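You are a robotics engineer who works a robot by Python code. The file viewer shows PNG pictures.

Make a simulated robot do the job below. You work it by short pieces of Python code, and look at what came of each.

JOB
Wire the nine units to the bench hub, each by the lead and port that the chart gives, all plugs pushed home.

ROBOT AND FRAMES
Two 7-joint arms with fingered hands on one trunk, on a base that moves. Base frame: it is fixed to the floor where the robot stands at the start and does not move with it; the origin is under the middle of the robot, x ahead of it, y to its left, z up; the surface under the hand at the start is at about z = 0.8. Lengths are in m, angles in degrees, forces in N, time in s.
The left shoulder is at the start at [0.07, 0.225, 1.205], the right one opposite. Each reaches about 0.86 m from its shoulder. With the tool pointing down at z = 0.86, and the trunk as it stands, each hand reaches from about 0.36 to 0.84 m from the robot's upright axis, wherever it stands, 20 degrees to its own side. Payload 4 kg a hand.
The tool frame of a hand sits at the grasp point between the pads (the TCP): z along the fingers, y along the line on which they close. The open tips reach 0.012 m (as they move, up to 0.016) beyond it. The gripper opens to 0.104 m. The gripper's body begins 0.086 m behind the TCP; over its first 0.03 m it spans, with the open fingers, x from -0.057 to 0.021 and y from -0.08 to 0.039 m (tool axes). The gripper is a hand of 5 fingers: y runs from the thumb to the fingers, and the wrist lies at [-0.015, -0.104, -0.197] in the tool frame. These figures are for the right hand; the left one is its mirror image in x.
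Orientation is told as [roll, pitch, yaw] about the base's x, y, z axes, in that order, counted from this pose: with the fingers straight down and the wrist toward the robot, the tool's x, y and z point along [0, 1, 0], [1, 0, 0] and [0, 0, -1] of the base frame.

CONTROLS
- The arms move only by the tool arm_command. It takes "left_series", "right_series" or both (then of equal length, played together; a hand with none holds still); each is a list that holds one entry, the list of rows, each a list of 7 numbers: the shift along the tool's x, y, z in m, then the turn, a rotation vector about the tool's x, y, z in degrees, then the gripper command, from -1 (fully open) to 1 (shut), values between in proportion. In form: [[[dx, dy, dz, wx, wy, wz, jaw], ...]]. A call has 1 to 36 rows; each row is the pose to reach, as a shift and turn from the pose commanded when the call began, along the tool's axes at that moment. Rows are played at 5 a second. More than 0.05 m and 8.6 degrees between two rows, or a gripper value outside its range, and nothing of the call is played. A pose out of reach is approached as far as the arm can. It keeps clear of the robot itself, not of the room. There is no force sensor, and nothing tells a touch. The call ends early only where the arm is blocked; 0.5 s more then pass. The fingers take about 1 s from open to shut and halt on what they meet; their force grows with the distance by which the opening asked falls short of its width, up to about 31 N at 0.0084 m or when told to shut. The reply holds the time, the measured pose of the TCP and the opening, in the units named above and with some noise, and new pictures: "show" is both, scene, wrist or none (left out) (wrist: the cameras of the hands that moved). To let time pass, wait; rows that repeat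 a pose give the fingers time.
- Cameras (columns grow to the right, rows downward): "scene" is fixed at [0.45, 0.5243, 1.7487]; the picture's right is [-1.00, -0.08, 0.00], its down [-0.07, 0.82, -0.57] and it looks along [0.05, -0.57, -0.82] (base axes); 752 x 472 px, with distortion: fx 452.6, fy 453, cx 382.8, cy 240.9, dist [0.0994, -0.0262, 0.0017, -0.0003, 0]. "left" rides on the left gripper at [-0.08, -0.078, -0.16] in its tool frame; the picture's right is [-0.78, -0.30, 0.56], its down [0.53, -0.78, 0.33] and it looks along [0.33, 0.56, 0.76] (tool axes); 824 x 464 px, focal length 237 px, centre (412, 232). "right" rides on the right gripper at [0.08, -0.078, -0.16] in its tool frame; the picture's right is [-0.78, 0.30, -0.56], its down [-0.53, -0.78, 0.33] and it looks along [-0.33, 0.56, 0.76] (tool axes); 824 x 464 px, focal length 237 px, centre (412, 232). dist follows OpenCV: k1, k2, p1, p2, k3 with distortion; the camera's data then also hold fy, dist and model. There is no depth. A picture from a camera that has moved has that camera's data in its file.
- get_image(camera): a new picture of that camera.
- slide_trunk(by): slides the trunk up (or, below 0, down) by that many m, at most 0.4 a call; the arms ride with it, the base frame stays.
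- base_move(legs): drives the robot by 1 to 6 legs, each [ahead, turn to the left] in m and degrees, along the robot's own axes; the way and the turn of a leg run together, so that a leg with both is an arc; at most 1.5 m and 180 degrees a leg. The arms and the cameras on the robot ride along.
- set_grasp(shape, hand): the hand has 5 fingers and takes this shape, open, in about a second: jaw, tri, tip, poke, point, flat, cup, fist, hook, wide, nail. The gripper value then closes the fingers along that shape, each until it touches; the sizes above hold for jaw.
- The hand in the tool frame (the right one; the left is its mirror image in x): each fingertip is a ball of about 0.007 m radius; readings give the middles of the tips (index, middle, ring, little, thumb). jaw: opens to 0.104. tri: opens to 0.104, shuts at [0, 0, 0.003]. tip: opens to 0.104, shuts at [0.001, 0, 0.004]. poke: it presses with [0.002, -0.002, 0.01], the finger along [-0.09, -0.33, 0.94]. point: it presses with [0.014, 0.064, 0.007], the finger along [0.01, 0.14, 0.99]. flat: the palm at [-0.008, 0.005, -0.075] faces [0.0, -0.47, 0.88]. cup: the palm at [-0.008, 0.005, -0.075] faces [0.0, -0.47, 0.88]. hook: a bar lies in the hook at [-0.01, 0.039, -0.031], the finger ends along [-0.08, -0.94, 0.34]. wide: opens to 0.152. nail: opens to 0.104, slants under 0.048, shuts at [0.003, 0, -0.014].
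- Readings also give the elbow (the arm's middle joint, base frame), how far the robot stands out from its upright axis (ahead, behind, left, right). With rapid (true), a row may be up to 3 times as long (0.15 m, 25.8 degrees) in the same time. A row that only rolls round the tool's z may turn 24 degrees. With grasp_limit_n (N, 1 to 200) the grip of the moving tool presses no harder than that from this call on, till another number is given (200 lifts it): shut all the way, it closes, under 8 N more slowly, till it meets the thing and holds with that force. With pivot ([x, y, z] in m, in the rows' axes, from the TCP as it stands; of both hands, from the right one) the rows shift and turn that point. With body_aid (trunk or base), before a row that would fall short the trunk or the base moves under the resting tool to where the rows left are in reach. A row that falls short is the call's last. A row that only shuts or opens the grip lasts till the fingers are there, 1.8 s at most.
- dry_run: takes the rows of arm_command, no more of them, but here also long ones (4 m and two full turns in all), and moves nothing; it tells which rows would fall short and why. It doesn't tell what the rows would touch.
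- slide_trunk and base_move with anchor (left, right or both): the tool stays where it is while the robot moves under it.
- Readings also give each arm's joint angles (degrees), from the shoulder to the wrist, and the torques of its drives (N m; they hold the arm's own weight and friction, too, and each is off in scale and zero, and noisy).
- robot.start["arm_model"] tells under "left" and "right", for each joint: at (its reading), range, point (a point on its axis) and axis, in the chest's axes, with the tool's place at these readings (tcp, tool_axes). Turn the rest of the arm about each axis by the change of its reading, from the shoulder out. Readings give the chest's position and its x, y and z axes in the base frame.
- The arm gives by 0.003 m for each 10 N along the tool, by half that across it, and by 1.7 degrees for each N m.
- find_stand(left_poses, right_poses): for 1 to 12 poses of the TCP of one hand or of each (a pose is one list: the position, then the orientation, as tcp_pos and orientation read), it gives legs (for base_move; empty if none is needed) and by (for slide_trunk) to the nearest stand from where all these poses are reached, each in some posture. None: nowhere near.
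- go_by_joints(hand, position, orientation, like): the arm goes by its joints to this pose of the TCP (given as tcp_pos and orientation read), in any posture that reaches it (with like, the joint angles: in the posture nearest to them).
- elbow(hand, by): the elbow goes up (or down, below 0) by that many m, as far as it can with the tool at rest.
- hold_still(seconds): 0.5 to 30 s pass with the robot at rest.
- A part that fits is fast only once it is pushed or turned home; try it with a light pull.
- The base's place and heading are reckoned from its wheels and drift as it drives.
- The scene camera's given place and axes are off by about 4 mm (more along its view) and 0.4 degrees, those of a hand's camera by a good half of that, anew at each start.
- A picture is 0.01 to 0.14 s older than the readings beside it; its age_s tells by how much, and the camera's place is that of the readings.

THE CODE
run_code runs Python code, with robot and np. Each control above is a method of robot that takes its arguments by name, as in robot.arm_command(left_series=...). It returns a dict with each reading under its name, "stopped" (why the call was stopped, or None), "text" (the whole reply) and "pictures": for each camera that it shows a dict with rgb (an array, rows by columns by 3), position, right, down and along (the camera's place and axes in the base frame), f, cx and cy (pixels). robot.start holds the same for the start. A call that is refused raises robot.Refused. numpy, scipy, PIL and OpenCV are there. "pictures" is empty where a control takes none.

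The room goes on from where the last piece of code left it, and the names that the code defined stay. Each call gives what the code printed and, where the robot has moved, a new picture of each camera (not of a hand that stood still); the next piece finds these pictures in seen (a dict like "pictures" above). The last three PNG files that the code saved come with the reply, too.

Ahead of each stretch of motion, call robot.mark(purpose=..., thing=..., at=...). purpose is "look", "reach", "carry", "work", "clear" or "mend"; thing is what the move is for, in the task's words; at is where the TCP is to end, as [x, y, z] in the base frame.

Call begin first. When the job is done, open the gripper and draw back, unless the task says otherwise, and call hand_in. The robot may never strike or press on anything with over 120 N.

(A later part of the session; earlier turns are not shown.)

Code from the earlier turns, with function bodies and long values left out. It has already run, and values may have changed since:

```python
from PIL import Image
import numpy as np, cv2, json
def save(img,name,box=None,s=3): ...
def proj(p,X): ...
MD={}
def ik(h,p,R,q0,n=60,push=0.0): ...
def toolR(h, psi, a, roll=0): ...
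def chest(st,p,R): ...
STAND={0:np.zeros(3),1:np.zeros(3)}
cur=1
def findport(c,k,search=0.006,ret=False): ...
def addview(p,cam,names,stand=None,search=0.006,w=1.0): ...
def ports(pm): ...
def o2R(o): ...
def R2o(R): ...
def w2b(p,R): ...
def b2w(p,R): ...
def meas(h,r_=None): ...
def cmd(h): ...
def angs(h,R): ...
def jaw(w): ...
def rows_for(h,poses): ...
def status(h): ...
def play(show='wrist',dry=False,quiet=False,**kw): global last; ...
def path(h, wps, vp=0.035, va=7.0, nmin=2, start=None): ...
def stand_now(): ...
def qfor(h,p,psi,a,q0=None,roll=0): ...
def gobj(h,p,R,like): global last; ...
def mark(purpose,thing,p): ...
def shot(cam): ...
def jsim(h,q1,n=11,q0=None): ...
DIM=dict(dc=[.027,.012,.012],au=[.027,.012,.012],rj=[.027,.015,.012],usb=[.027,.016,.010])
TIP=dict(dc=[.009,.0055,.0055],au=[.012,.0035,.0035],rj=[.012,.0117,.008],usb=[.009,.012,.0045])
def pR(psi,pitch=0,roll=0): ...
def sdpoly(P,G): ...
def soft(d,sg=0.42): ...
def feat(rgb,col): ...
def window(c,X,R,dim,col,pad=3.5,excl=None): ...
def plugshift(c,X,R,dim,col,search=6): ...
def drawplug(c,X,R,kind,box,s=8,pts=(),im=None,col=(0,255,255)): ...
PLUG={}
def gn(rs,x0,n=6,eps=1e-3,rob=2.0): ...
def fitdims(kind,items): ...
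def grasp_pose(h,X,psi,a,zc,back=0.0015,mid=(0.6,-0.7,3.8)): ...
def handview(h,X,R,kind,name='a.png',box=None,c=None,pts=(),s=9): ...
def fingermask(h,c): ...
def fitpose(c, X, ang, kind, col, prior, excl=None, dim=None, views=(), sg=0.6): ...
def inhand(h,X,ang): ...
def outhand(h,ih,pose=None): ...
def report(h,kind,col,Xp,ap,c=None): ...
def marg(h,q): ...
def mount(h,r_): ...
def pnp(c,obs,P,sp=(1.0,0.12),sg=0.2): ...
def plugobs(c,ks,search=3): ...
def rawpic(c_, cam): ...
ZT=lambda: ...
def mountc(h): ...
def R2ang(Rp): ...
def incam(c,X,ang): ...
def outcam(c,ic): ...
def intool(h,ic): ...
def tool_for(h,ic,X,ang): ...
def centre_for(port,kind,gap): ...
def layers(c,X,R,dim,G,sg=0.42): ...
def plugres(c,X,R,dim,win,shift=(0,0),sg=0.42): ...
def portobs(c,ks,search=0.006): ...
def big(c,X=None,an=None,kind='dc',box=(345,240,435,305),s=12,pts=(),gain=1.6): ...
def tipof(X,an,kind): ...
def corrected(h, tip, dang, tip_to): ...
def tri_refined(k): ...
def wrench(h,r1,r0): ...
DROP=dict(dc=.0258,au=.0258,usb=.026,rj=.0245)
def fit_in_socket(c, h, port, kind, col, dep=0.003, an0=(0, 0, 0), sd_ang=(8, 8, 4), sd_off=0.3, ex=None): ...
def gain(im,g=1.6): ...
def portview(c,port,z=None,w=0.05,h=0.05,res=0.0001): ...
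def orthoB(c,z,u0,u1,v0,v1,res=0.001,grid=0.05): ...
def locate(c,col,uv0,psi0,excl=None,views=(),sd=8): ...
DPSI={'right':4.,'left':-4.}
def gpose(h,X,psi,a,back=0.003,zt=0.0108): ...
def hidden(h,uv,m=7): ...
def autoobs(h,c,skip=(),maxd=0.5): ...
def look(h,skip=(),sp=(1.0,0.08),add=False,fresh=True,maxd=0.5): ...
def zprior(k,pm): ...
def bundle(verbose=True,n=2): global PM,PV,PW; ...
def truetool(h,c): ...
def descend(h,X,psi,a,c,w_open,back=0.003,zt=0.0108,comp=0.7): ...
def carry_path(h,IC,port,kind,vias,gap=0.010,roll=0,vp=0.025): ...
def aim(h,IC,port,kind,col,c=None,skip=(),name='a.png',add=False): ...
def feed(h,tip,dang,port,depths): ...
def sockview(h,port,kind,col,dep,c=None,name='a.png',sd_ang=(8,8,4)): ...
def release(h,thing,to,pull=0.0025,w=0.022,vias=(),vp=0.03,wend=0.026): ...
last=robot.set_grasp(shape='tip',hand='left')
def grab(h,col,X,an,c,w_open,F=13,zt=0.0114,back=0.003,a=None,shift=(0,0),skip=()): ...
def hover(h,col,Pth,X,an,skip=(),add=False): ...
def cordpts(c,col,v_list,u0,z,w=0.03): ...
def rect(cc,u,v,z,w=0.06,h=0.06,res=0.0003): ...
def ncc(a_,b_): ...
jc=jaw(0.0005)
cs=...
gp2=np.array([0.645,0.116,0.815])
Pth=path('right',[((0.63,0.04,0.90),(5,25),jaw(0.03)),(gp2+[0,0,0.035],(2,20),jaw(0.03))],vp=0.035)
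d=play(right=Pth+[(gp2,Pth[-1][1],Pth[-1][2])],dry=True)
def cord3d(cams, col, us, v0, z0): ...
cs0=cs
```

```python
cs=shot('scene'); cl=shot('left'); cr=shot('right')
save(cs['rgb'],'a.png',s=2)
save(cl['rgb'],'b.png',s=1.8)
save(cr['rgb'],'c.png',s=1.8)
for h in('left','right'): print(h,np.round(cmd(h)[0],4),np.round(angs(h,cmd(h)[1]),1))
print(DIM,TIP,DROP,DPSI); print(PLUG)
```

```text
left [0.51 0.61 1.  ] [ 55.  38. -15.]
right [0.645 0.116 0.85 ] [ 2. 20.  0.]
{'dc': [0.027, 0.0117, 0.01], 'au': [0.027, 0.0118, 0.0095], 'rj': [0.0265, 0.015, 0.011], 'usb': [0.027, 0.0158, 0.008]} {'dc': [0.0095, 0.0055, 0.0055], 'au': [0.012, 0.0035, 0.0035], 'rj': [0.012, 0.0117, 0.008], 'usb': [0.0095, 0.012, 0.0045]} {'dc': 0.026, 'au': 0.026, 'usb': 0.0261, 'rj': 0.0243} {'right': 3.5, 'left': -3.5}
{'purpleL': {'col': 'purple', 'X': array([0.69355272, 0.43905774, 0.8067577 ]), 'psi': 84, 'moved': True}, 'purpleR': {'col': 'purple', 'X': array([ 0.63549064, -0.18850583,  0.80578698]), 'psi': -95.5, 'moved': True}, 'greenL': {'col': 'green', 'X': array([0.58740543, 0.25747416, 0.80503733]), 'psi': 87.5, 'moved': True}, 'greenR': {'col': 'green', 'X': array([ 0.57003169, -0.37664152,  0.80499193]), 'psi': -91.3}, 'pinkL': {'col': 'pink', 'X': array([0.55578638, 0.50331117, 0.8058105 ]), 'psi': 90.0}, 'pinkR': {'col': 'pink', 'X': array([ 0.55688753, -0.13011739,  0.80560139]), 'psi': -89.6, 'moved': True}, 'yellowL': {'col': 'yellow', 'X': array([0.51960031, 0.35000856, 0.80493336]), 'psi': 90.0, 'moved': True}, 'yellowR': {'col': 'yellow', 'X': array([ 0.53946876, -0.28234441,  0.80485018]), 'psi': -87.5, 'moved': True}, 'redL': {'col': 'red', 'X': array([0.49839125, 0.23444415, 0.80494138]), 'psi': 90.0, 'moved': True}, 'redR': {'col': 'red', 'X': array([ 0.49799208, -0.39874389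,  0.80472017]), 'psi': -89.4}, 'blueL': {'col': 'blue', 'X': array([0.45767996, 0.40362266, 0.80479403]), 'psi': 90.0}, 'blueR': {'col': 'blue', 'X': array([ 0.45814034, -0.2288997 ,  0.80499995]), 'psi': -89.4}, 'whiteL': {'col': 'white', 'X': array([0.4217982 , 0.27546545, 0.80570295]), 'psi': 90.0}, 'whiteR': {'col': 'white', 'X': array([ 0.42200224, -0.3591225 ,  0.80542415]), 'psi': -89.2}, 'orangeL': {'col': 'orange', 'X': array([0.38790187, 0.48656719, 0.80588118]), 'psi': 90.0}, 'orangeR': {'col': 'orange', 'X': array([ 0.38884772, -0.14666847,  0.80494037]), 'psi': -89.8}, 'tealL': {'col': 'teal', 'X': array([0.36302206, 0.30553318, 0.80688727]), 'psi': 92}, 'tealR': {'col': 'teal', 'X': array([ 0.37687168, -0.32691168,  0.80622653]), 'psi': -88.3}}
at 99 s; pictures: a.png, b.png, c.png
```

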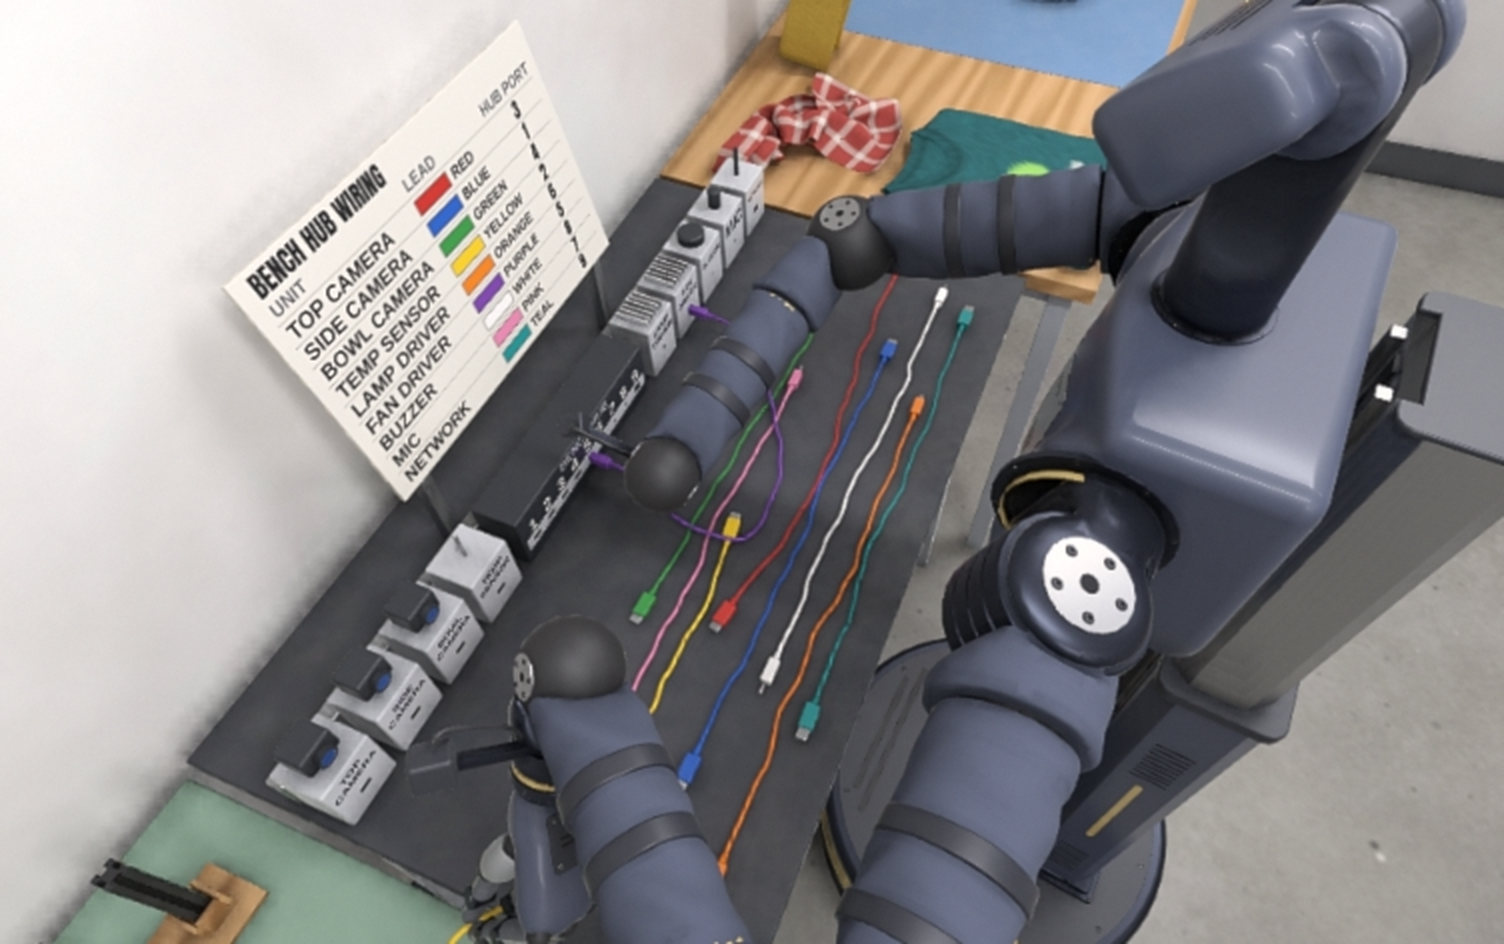

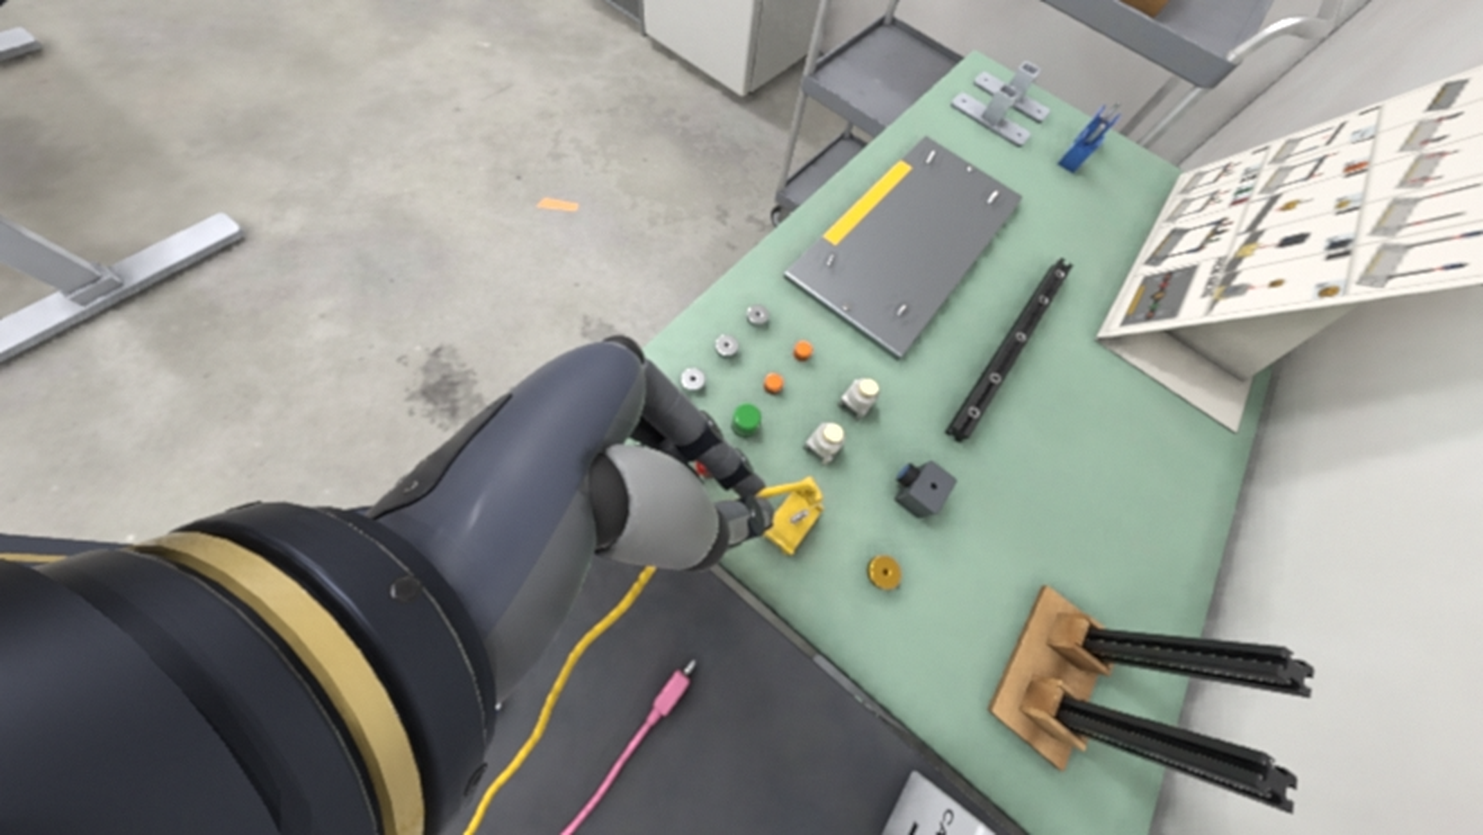

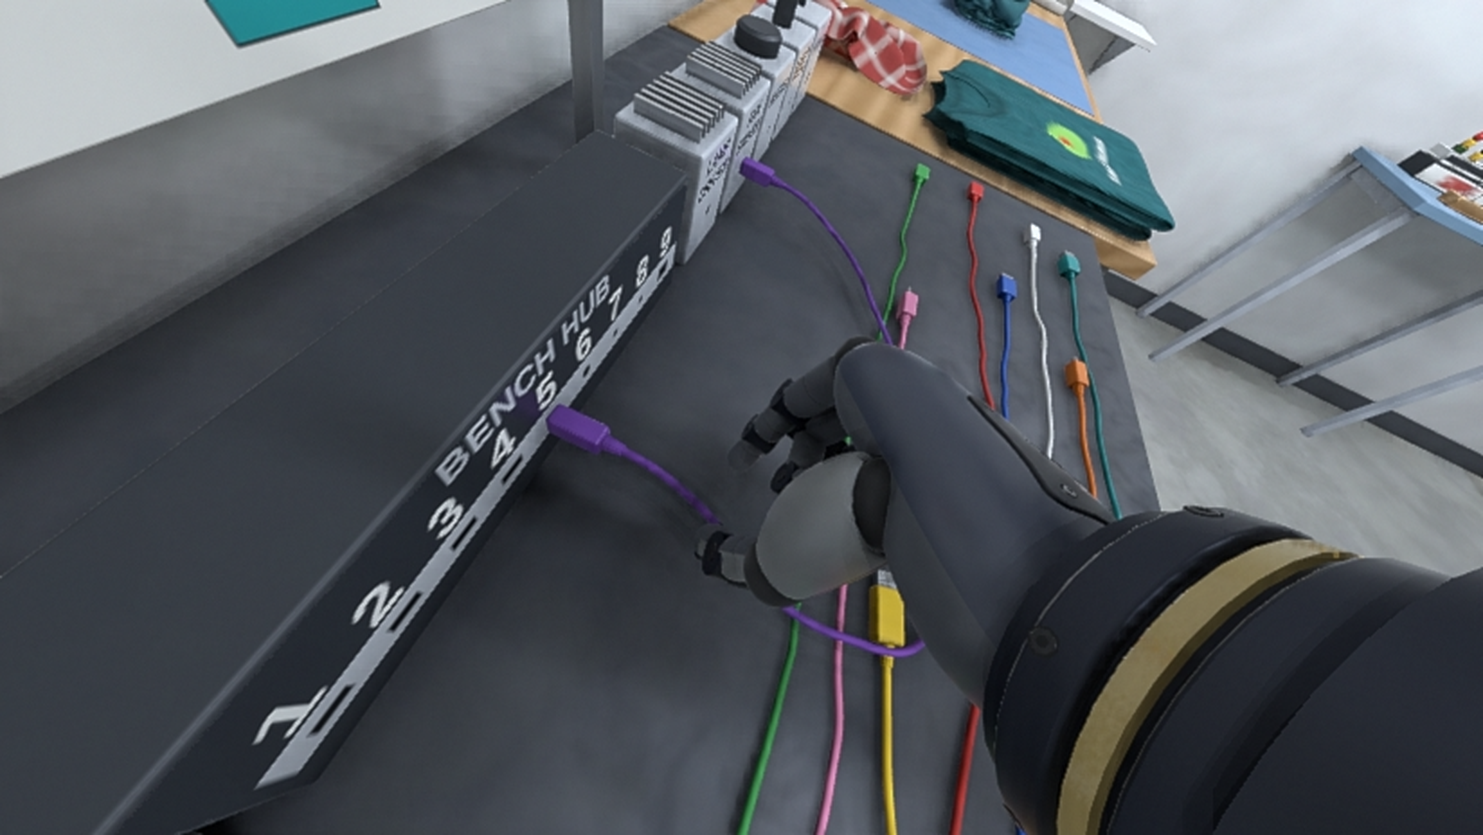

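```python
h='right'
mark('mend','purple lead',(0.56,0.06,0.85))
gp2=np.array([0.645,0.1165,0.8135]); Rg=toolR(h,2,20)
Pth=path(h,[(gp2,(2,20),jaw(0.026))],vp=0.018)+[(gp2,Rg,jaw(0.010)),(gp2,Rg,jaw(0.0005)),(gp2,Rg,jaw(0.0005))]
Pth+=path(h,[(np.array([0.632,0.112,0.838]),(2,20),jaw(0.0005))],vp=0.02,start=(gp2,Rg,jaw(0.0005)))
play(right=Pth,grasp_limit_n=3)
c=shot(h); save(c['rgb'],'a.png',s=1.8)
cs=shot('scene'); save(cs['rgb'],'b.png',box=(250,130,500,380),s=4)
```

```text
right t 101.3 stop None pos [0.6345 0.1115 0.837 ] ang [ 1.8 19.8  0. ] err mm [ 2.5 -0.5 -1. ] deg [-0.   0.2 -0.2] open 0.0001
   q [69.8, -10.3, -100.4, 70.1, -132.0, 110.5, -8.0] tq [13.7, -4.91, 8.08, 2.42, 0.25, 0.73, -0.16] idx [2.1 2.7 4.4] thumb [ 0.6 -5.9  4. ] chest z 1.2053
at 102 s; pictures: scene, right, a.png, b.png
```

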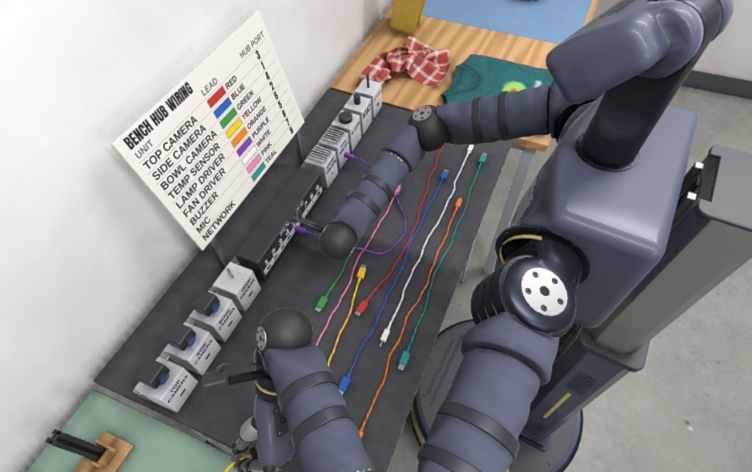

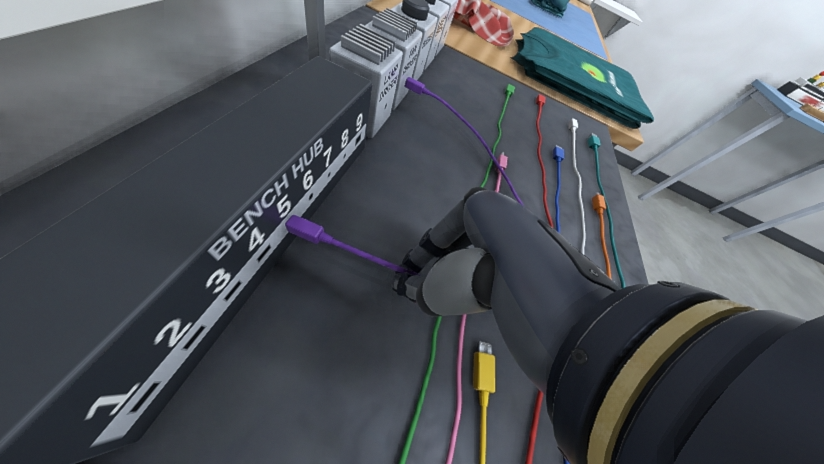

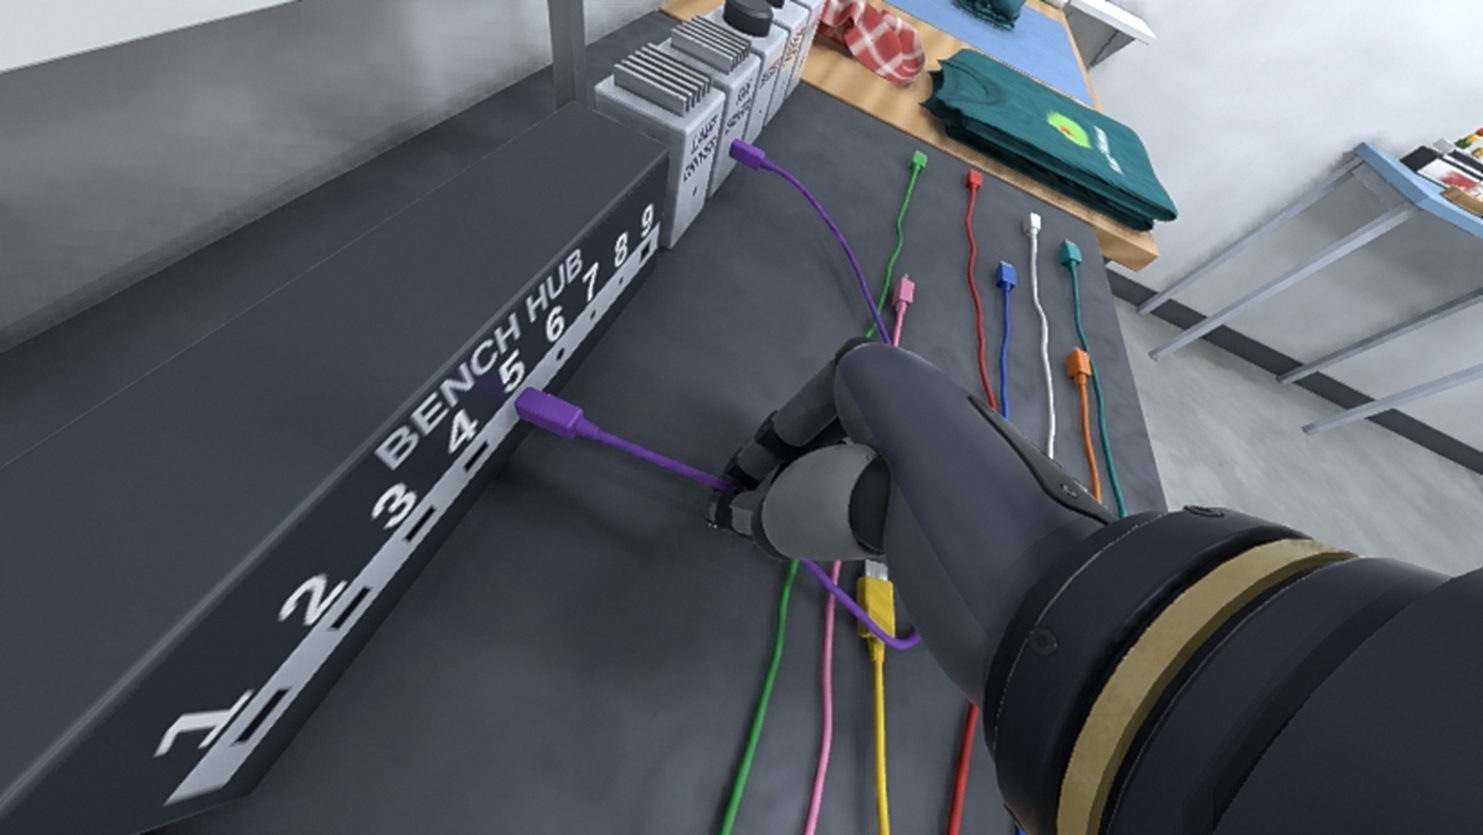

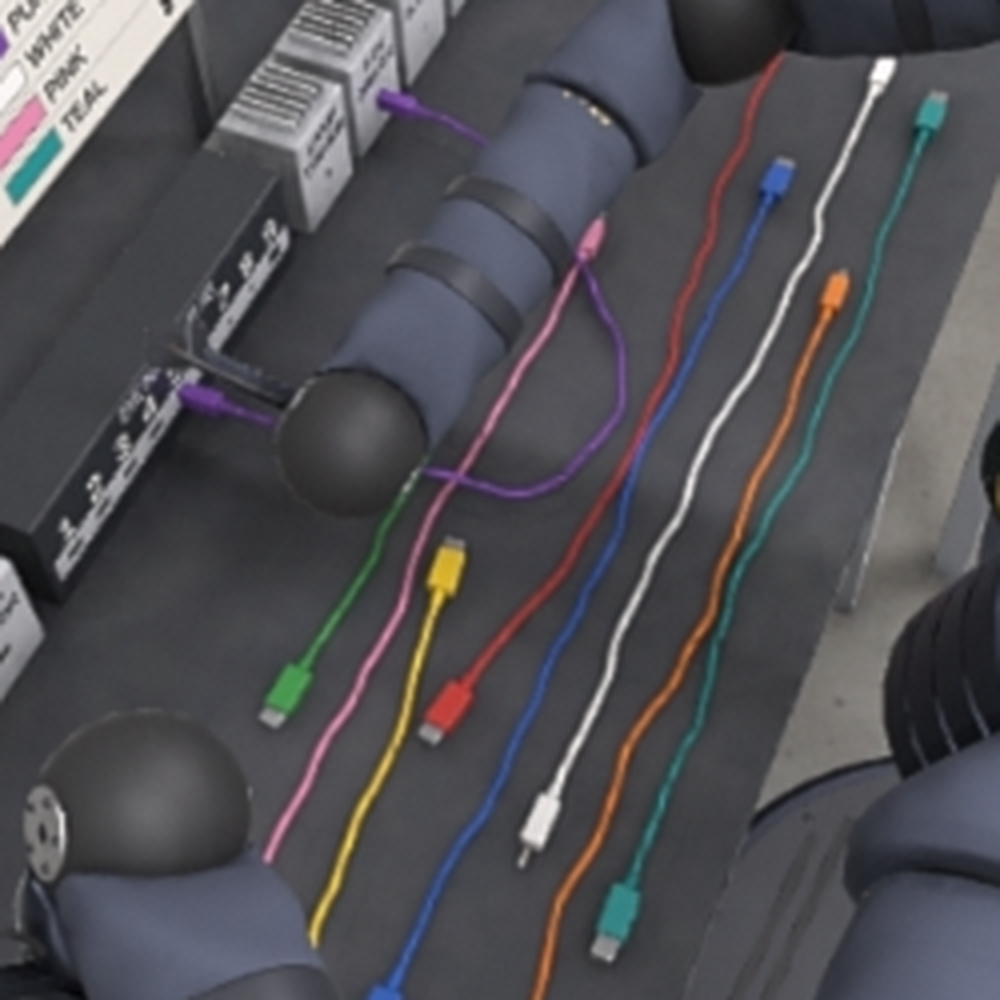

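```python
print(STAND,cur)
cs=shot('scene'); cr=look('right',skip=('p1','p2','p3','p4','p5','p6','p7','p8','p9'))
save(orthoB(cs,0.804,0.30,0.76,-0.46,0.62,res=0.0007),'a.png',s=1)
save(orthoB(cr,0.804,0.40,0.76,-0.42,0.30,res=0.0005),'b.png',s=1)
```

```text
{0: array([0., 0., 0.]), 1: array([-1.35994462,  0.00309295, -0.26257234])} 1
pnp ['LAMP', 'BUZZ', 'orangeR'] drop [] [-0.38  0.42  1.12 -0.1  -0.04  0.02] [0.49 0.5  0.45] 0.11
at 103 s; pictures: a.png, b.png
```

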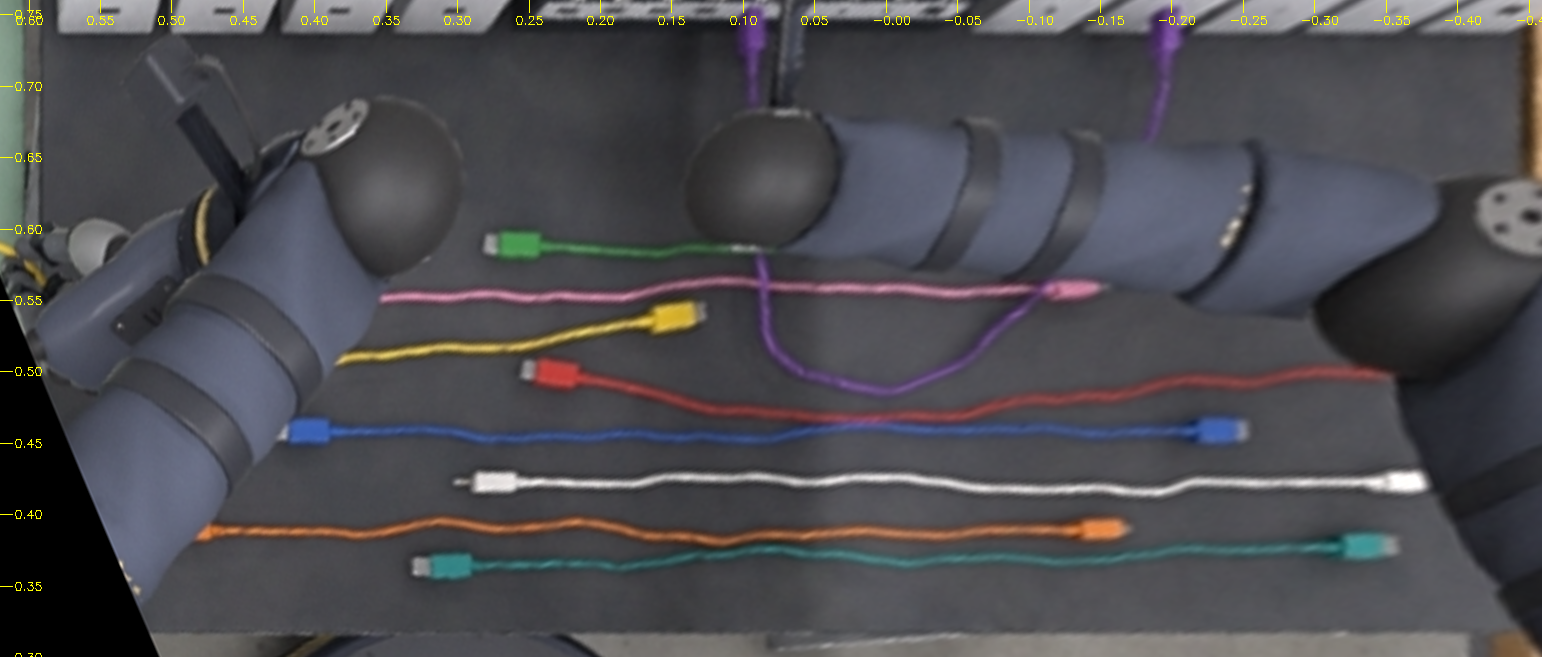

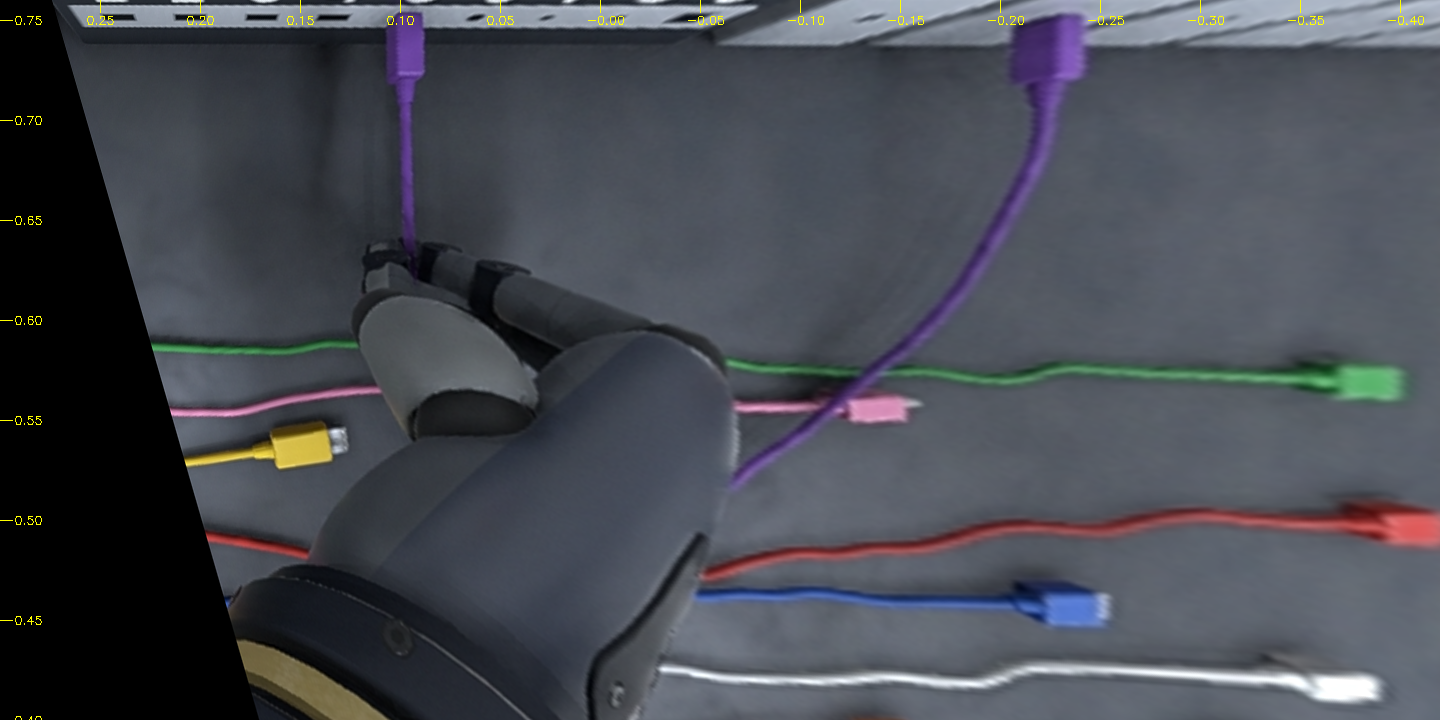

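```python
jc=jaw(0.0005)
PR=path('right',[(np.array([0.56,0.10,0.845]),(5,16),jc),(np.array([0.505,0.068,0.842]),(15,12),jc),(np.array([0.495,0.06,0.822]),(15,12),jc)],vp=0.022)
PL=path('left',[(np.array([0.53,0.52,0.985]),(48,34,-8),jc),(np.array([0.575,0.42,0.925]),(35,30,0),jc)],vp=0.03)
d=play(left=PL,right=PR,dry=True)
for h,P_ in(('left',PL),('right',PR)):
    q=last[h+'_joint angles']
    for p,R,j in P_:
        q,e,_=ik(h,*chest(stand_now(),p,R),q,n=30,push=0.3)
    print(h,np.round(q),round(e,4),marg(h,q))
print(MD['right']['rng'].tolist(),MD['left']['rng'].tolist())
```

```text
9 rows: every row is in reach
left fingertips at the last pose, as now bent (base frame): [[0.682, 0.222, 0.923], [0.647, 0.205, 0.966], [0.631, 0.197, 0.965], [0.62, 0.193, 0.964], [0.684, 0.21, 0.922]]
right fingertips at the last pose, as now bent (base frame): [[0.493, -0.102, 0.818], [0.471, -0.094, 0.872], [0.454, -0.091, 0.875], [0.441, -0.089, 0.879], [0.492, -0.093, 0.819]]
left [ 105.   45. -132.  119. -105.  104.   33.] 0.0001 11.5
right [  86.   -6. -124.  106. -109.   98.   12.] 0.0001 16.6
[[-66.0, 170.0], [-23.0, 147.0], [-147.0, 147.0], [2.0, 144.0], [-164.0, 164.0], [-115.0, 115.0], [-172.0, 172.0]] [[-66.0, 170.0], [-23.0, 147.0], [-147.0, 147.0], [2.0, 144.0], [-164.0, 164.0], [-115.0, 115.0], [-172.0, 172.0]]
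at 103 s; pictures: scene
```

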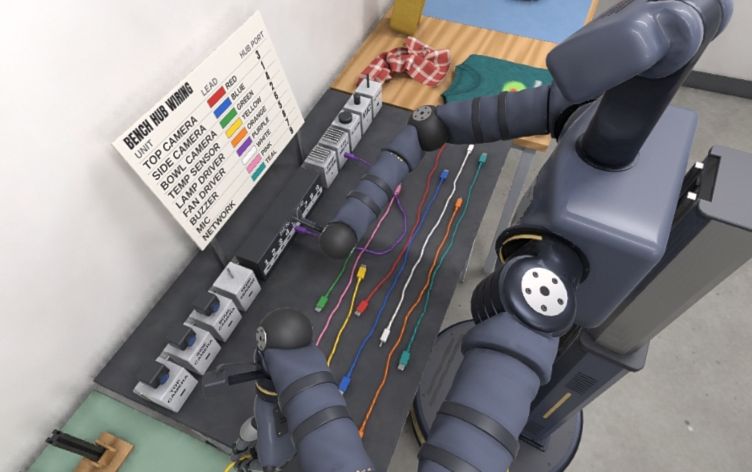

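```python
mark('mend','purple lead',(0.495,0.06,0.822))
play(right=PR)
cs=shot('scene'); cr=shot('right')
save(orthoB(cs,0.804,0.30,0.76,-0.46,0.62,res=0.0007),'a.png',s=1)
save(orthoB(cr,0.804,0.40,0.76,-0.42,0.30,res=0.0005),'b.png',s=1)
```

```text
right t 104.7 stop None pos [0.495  0.0611 0.8224] ang [15.  11.9  0.1] err mm [-0.   1.1  0.4] deg [0.1 0.1 0. ] open 0.0001
   q [77.6, -1.3, -115.8, 105.5, -117.9, 107.4, 7.4] tq [11.51, -2.11, 7.61, 2.4, 0.34, 0.48, -0.11] idx [2.1 2.7 4.4] thumb [ 0.8 -5.2  3. ] chest z 1.2056
at 105 s; pictures: scene, right, a.png, b.png
```

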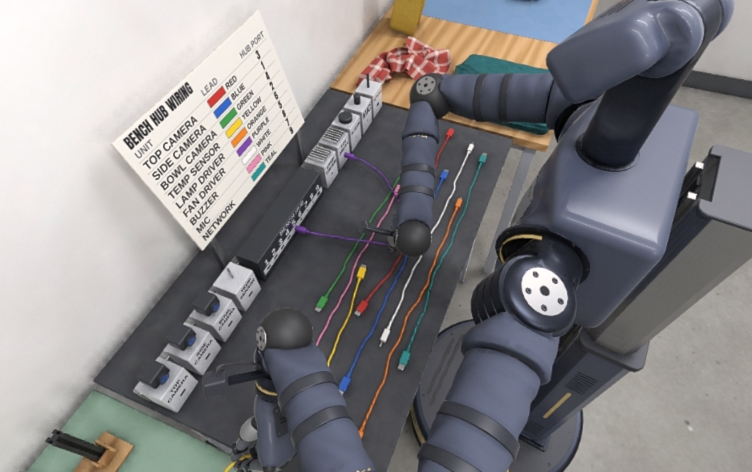

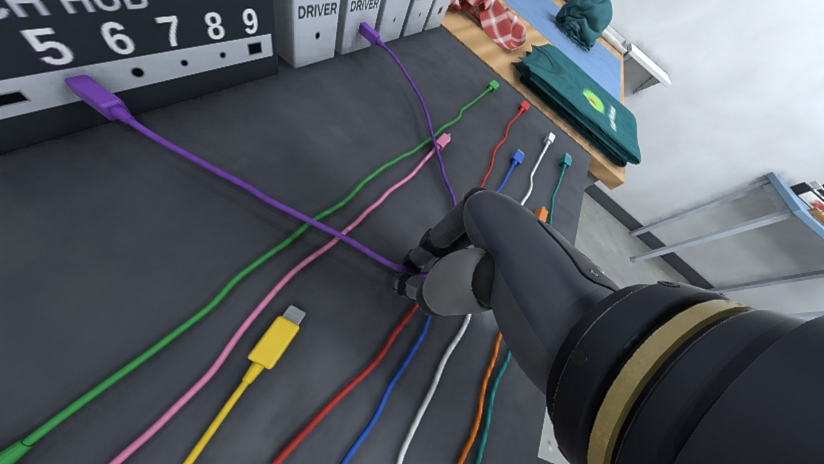

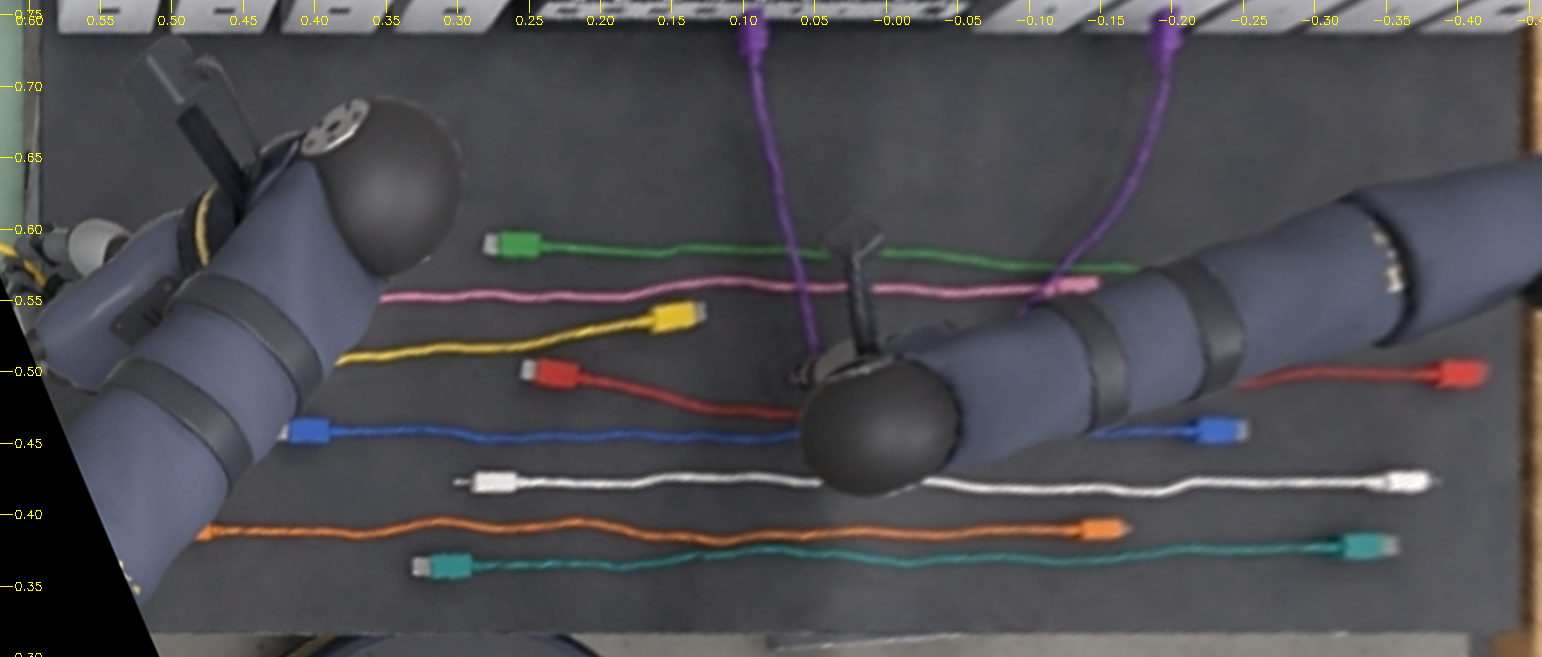

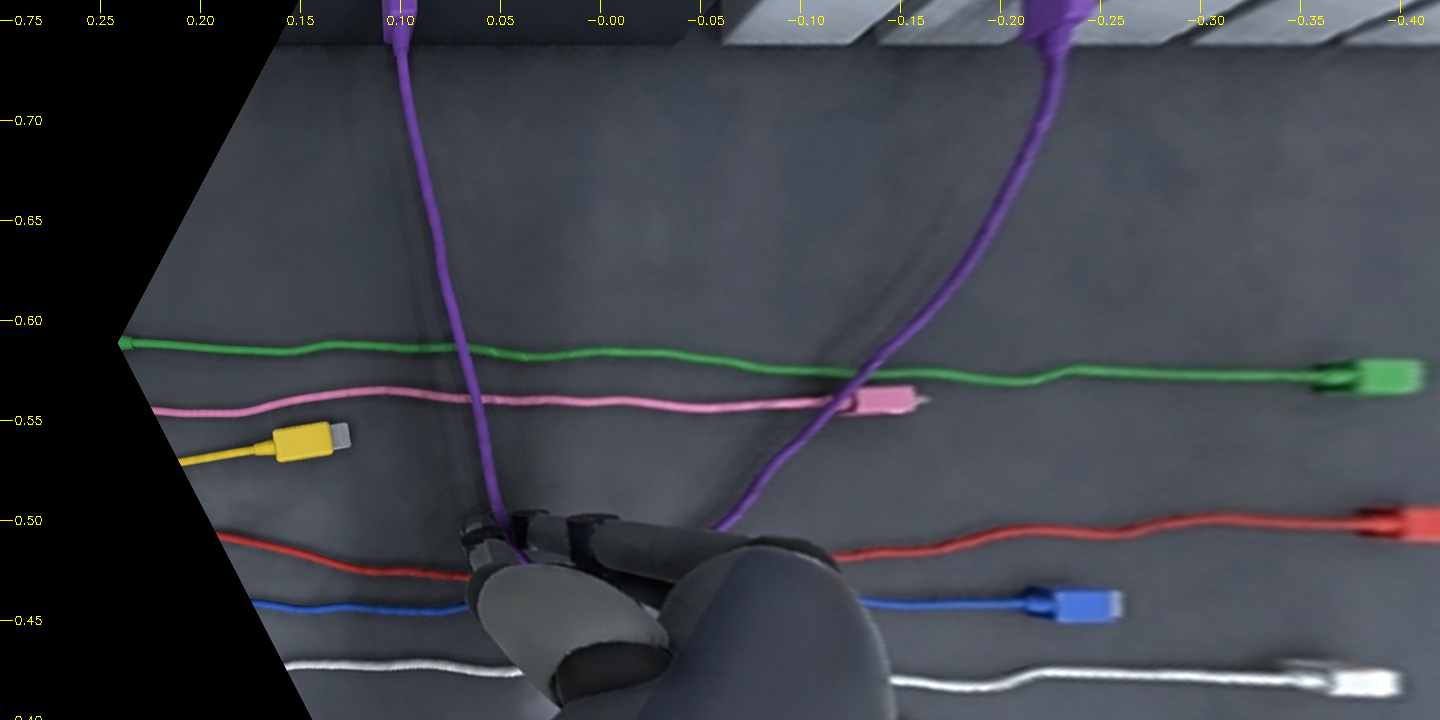

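```python
mark('mend','purple lead',(0.512,0.118,0.824))
PR=path('right',[(np.array([0.512,0.118,0.824]),(35,12),jc)],vp=0.018)
d=play(right=PR,dry=True)
if 'every row' in d['text']:
    play(right=PR)
    cs=shot('scene'); cr=shot('right')
    save(orthoB(cs,0.804,0.30,0.76,-0.46,0.62,res=0.0007),'a.png',s=1)
    save(orthoB(cr,0.804,0.40,0.76,-0.42,0.30,res=0.0005),'b.png',s=1)
```

```text
5 rows: every row is in reach
right fingertips at the last pose, as now bent (base frame): [[0.528, -0.051, 0.82], [0.505, -0.051, 0.874], [0.488, -0.054, 0.877], [0.475, -0.057, 0.881], [0.525, -0.043, 0.821]]
right t 106.3 stop None pos [0.5119 0.1174 0.8226] ang [34.9 12.1 -0.1] err mm [-0.1 -0.6 -1.4] deg [-0.  -0.1 -0.1] open 0.0001
   q [71.0, -3.2, -109.9, 103.0, -134.7, 109.6, -15.1] tq [12.85, -2.14, 8.59, 2.71, -0.69, 0.44, 0.03] idx [2.1 2.7 4.4] thumb [-0.4 -5.9  2.9] chest z 1.2024
at 106 s; pictures: scene, right, a.png, b.png
```

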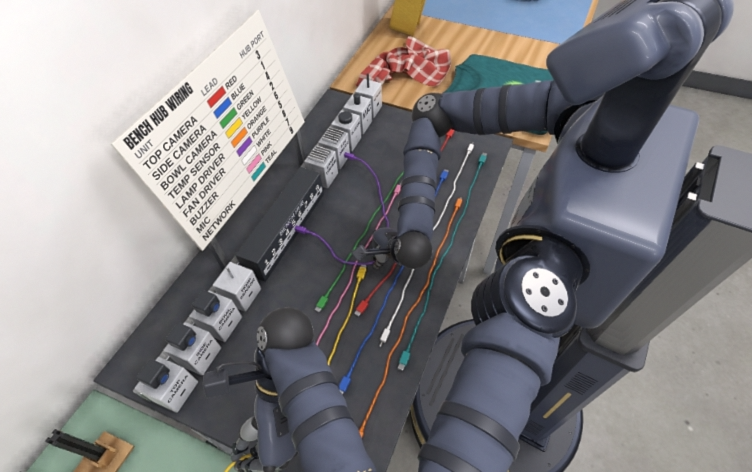

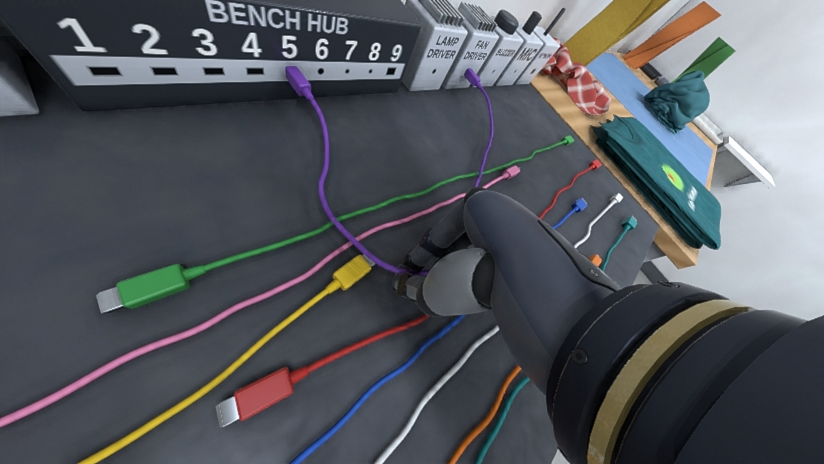

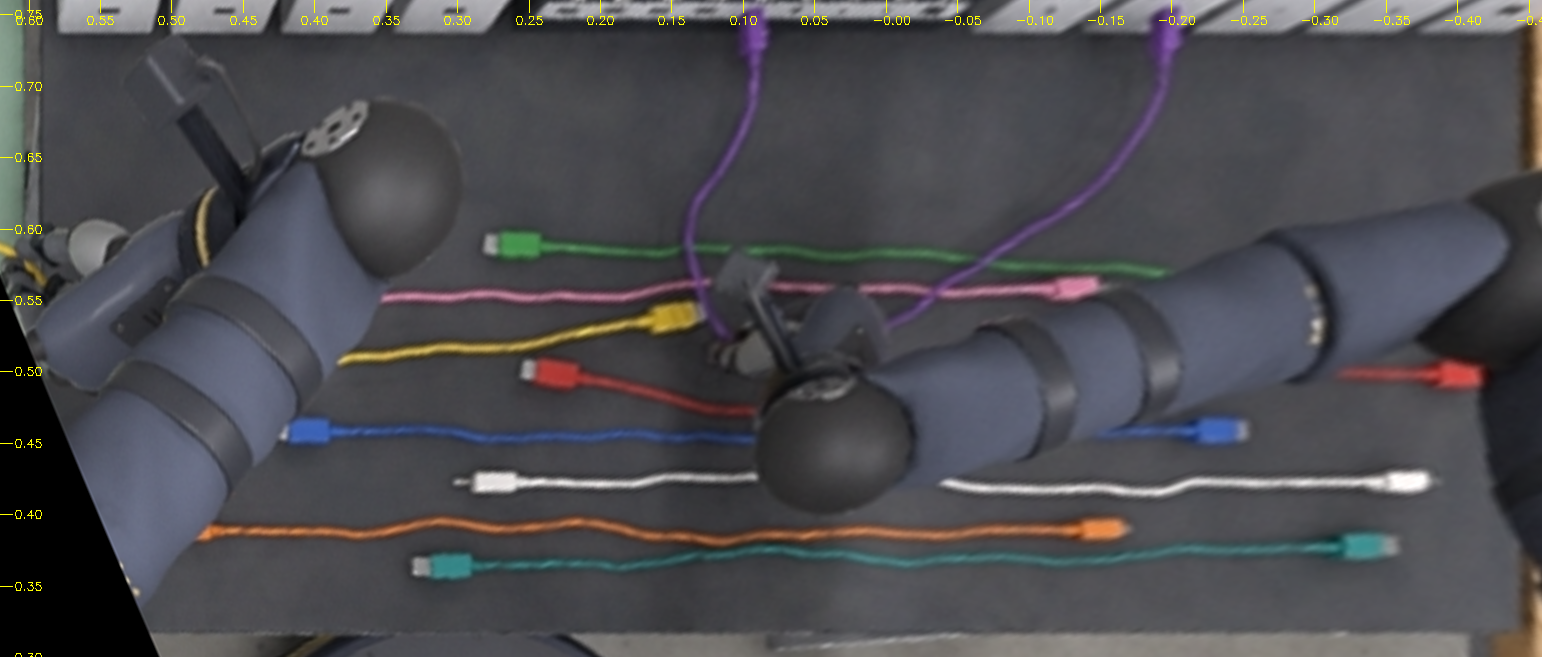

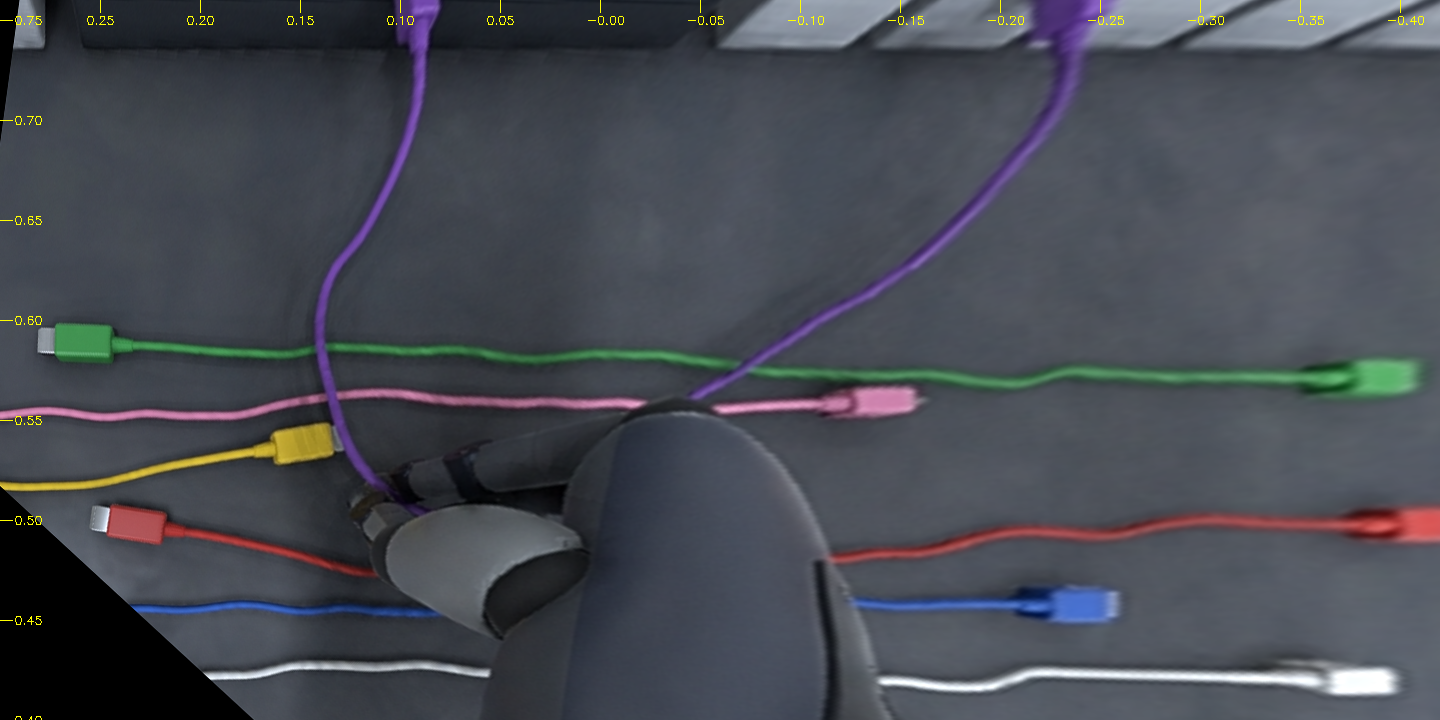

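```python
c=look('right',add=True,skip=('p5',)); bundle()
mark('clear','purple lead',(0.55,-0.25,0.92))
p1_=np.array([0.503,0.090,0.821]); a1=(28,12)
PR=path('right',[(p1_,a1,jc)],vp=0.015)
R1=toolR('right',*a1)
PR+=[(p1_,R1,jaw(0.016)),(p1_,R1,jaw(0.026))]
n0=len(PR)
PR+=path('right',[(p1_+[0,0,0.035],a1,jaw(0.026)),(np.array([0.53,-0.06,0.90]),(-5,20),jaw(0.026)),(np.array([0.55,-0.25,0.92]),(-50,28),jaw(0.026))],vp=0.035,start=(p1_,R1,jaw(0.026)))
p0,R0=cmd('left')
PL=[(p0,R0,jc)]*(n0+4)+path('left',[(np.array([0.53,0.52,0.985]),(48,34,-8),jc),(np.array([0.575,0.42,0.925]),(35,30,0),jc)],vp=0.03)
d=play(left=PL,right=PR,dry=True)
if 'every row' in d['text']:
    play(left=PL,right=PR)
    cs=shot('scene'); cl=shot('left')
    save(orthoB(cs,0.804,0.30,0.76,-0.46,0.62,res=0.0007),'a.png',s=1)
    save(cl['rgb'],'b.png',s=1.8)
```

```text
pnp ['p1', 'p2', 'p3', 'p4', 'p6', 'p7', 'p8', 'p9', 'LAMP', 'blueR'] drop [] [-0.32  0.24  0.47 -0.01 -0.02  0.01] [0.35 0.28 0.16] 0.03
14 right 1 8 rms 0.13 max p8 0.26 [ 0.81 -0.09  0.27 -0.03 -0.01  0.04]
15 right 1 6 rms 0.05 max MIC 0.12 [ 0.58 -0.13 -1.01  0.02  0.02  0.01]
16 left 1 5 rms 0.08 max tealL 0.15 [-0.32  0.48 -0.11 -0.01 -0.04  0.04]
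17 right 1 10 rms 0.03 max p4 0.07 [-0.25  0.19  0.4  -0.01 -0.01  0.  ]
{'scene': [0.53, 2.44, -0.73, -0.13, -0.6, 0.09], 'left': [0.2, 1.05, -1.9, 0.01, 0.45, -0.15], 'right': [0.52, 0.3, -1.01, -0.09, 0.07, -0.15]} {0: [0.0, 0.0, 0.0], 1: [-1.37, 0.05, -0.26]} [738.21, 831.18, 109.94, 31.07, 311.48, -93.47, 78.19, -0.49]
22 rows: every row is in reach
left fingertips at the last pose, as now bent (base frame): [[0.682, 0.222, 0.923], [0.647, 0.205, 0.966], [0.631, 0.197, 0.965], [0.62, 0.193, 0.964], [0.684, 0.21, 0.922]]
right fingertips at the last pose, as now bent (base frame): [[0.444, -0.415, 0.917], [0.437, -0.379, 0.962], [0.433, -0.362, 0.961], [0.429, -0.349, 0.961], [0.452, -0.41, 0.917]]
left t 112.1 stop None pos [0.5742 0.4189 0.9242] ang [35.  30.1 -0.1] err mm [-0.8 -1.1 -0.8] deg [-0.  -0.1  0. ] open 0.0
   q [95.8, 49.3, -120.7, 118.8, -109.8, 110.4, 31.5] tq [13.1, -0.21, 7.11, 2.22, -0.27, 1.05, -0.06] idx [-2.2  3.5  3.6] thumb [ 0.6 -8.9  4.2] chest z 1.2067
right t 112.1 stop None pos [ 0.5496 -0.2482  0.9201] ang [-50.1  27.8   0. ] err mm [-0.4  1.8  0.1] deg [ 0.2  0.1 -0.1] open 0.0249
   q [97.9, 36.3, -122.4, 106.6, -97.7, 106.4, 33.9] tq [14.22, -0.85, 7.82, 0.57, -0.27, 0.62, -0.08] idx [ 1.  19.5  4.5] thumb [ -0.6 -21.5   2.6] chest z 1.2067
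at 112 s; pictures: scene, right, left, a.png, b.png
```

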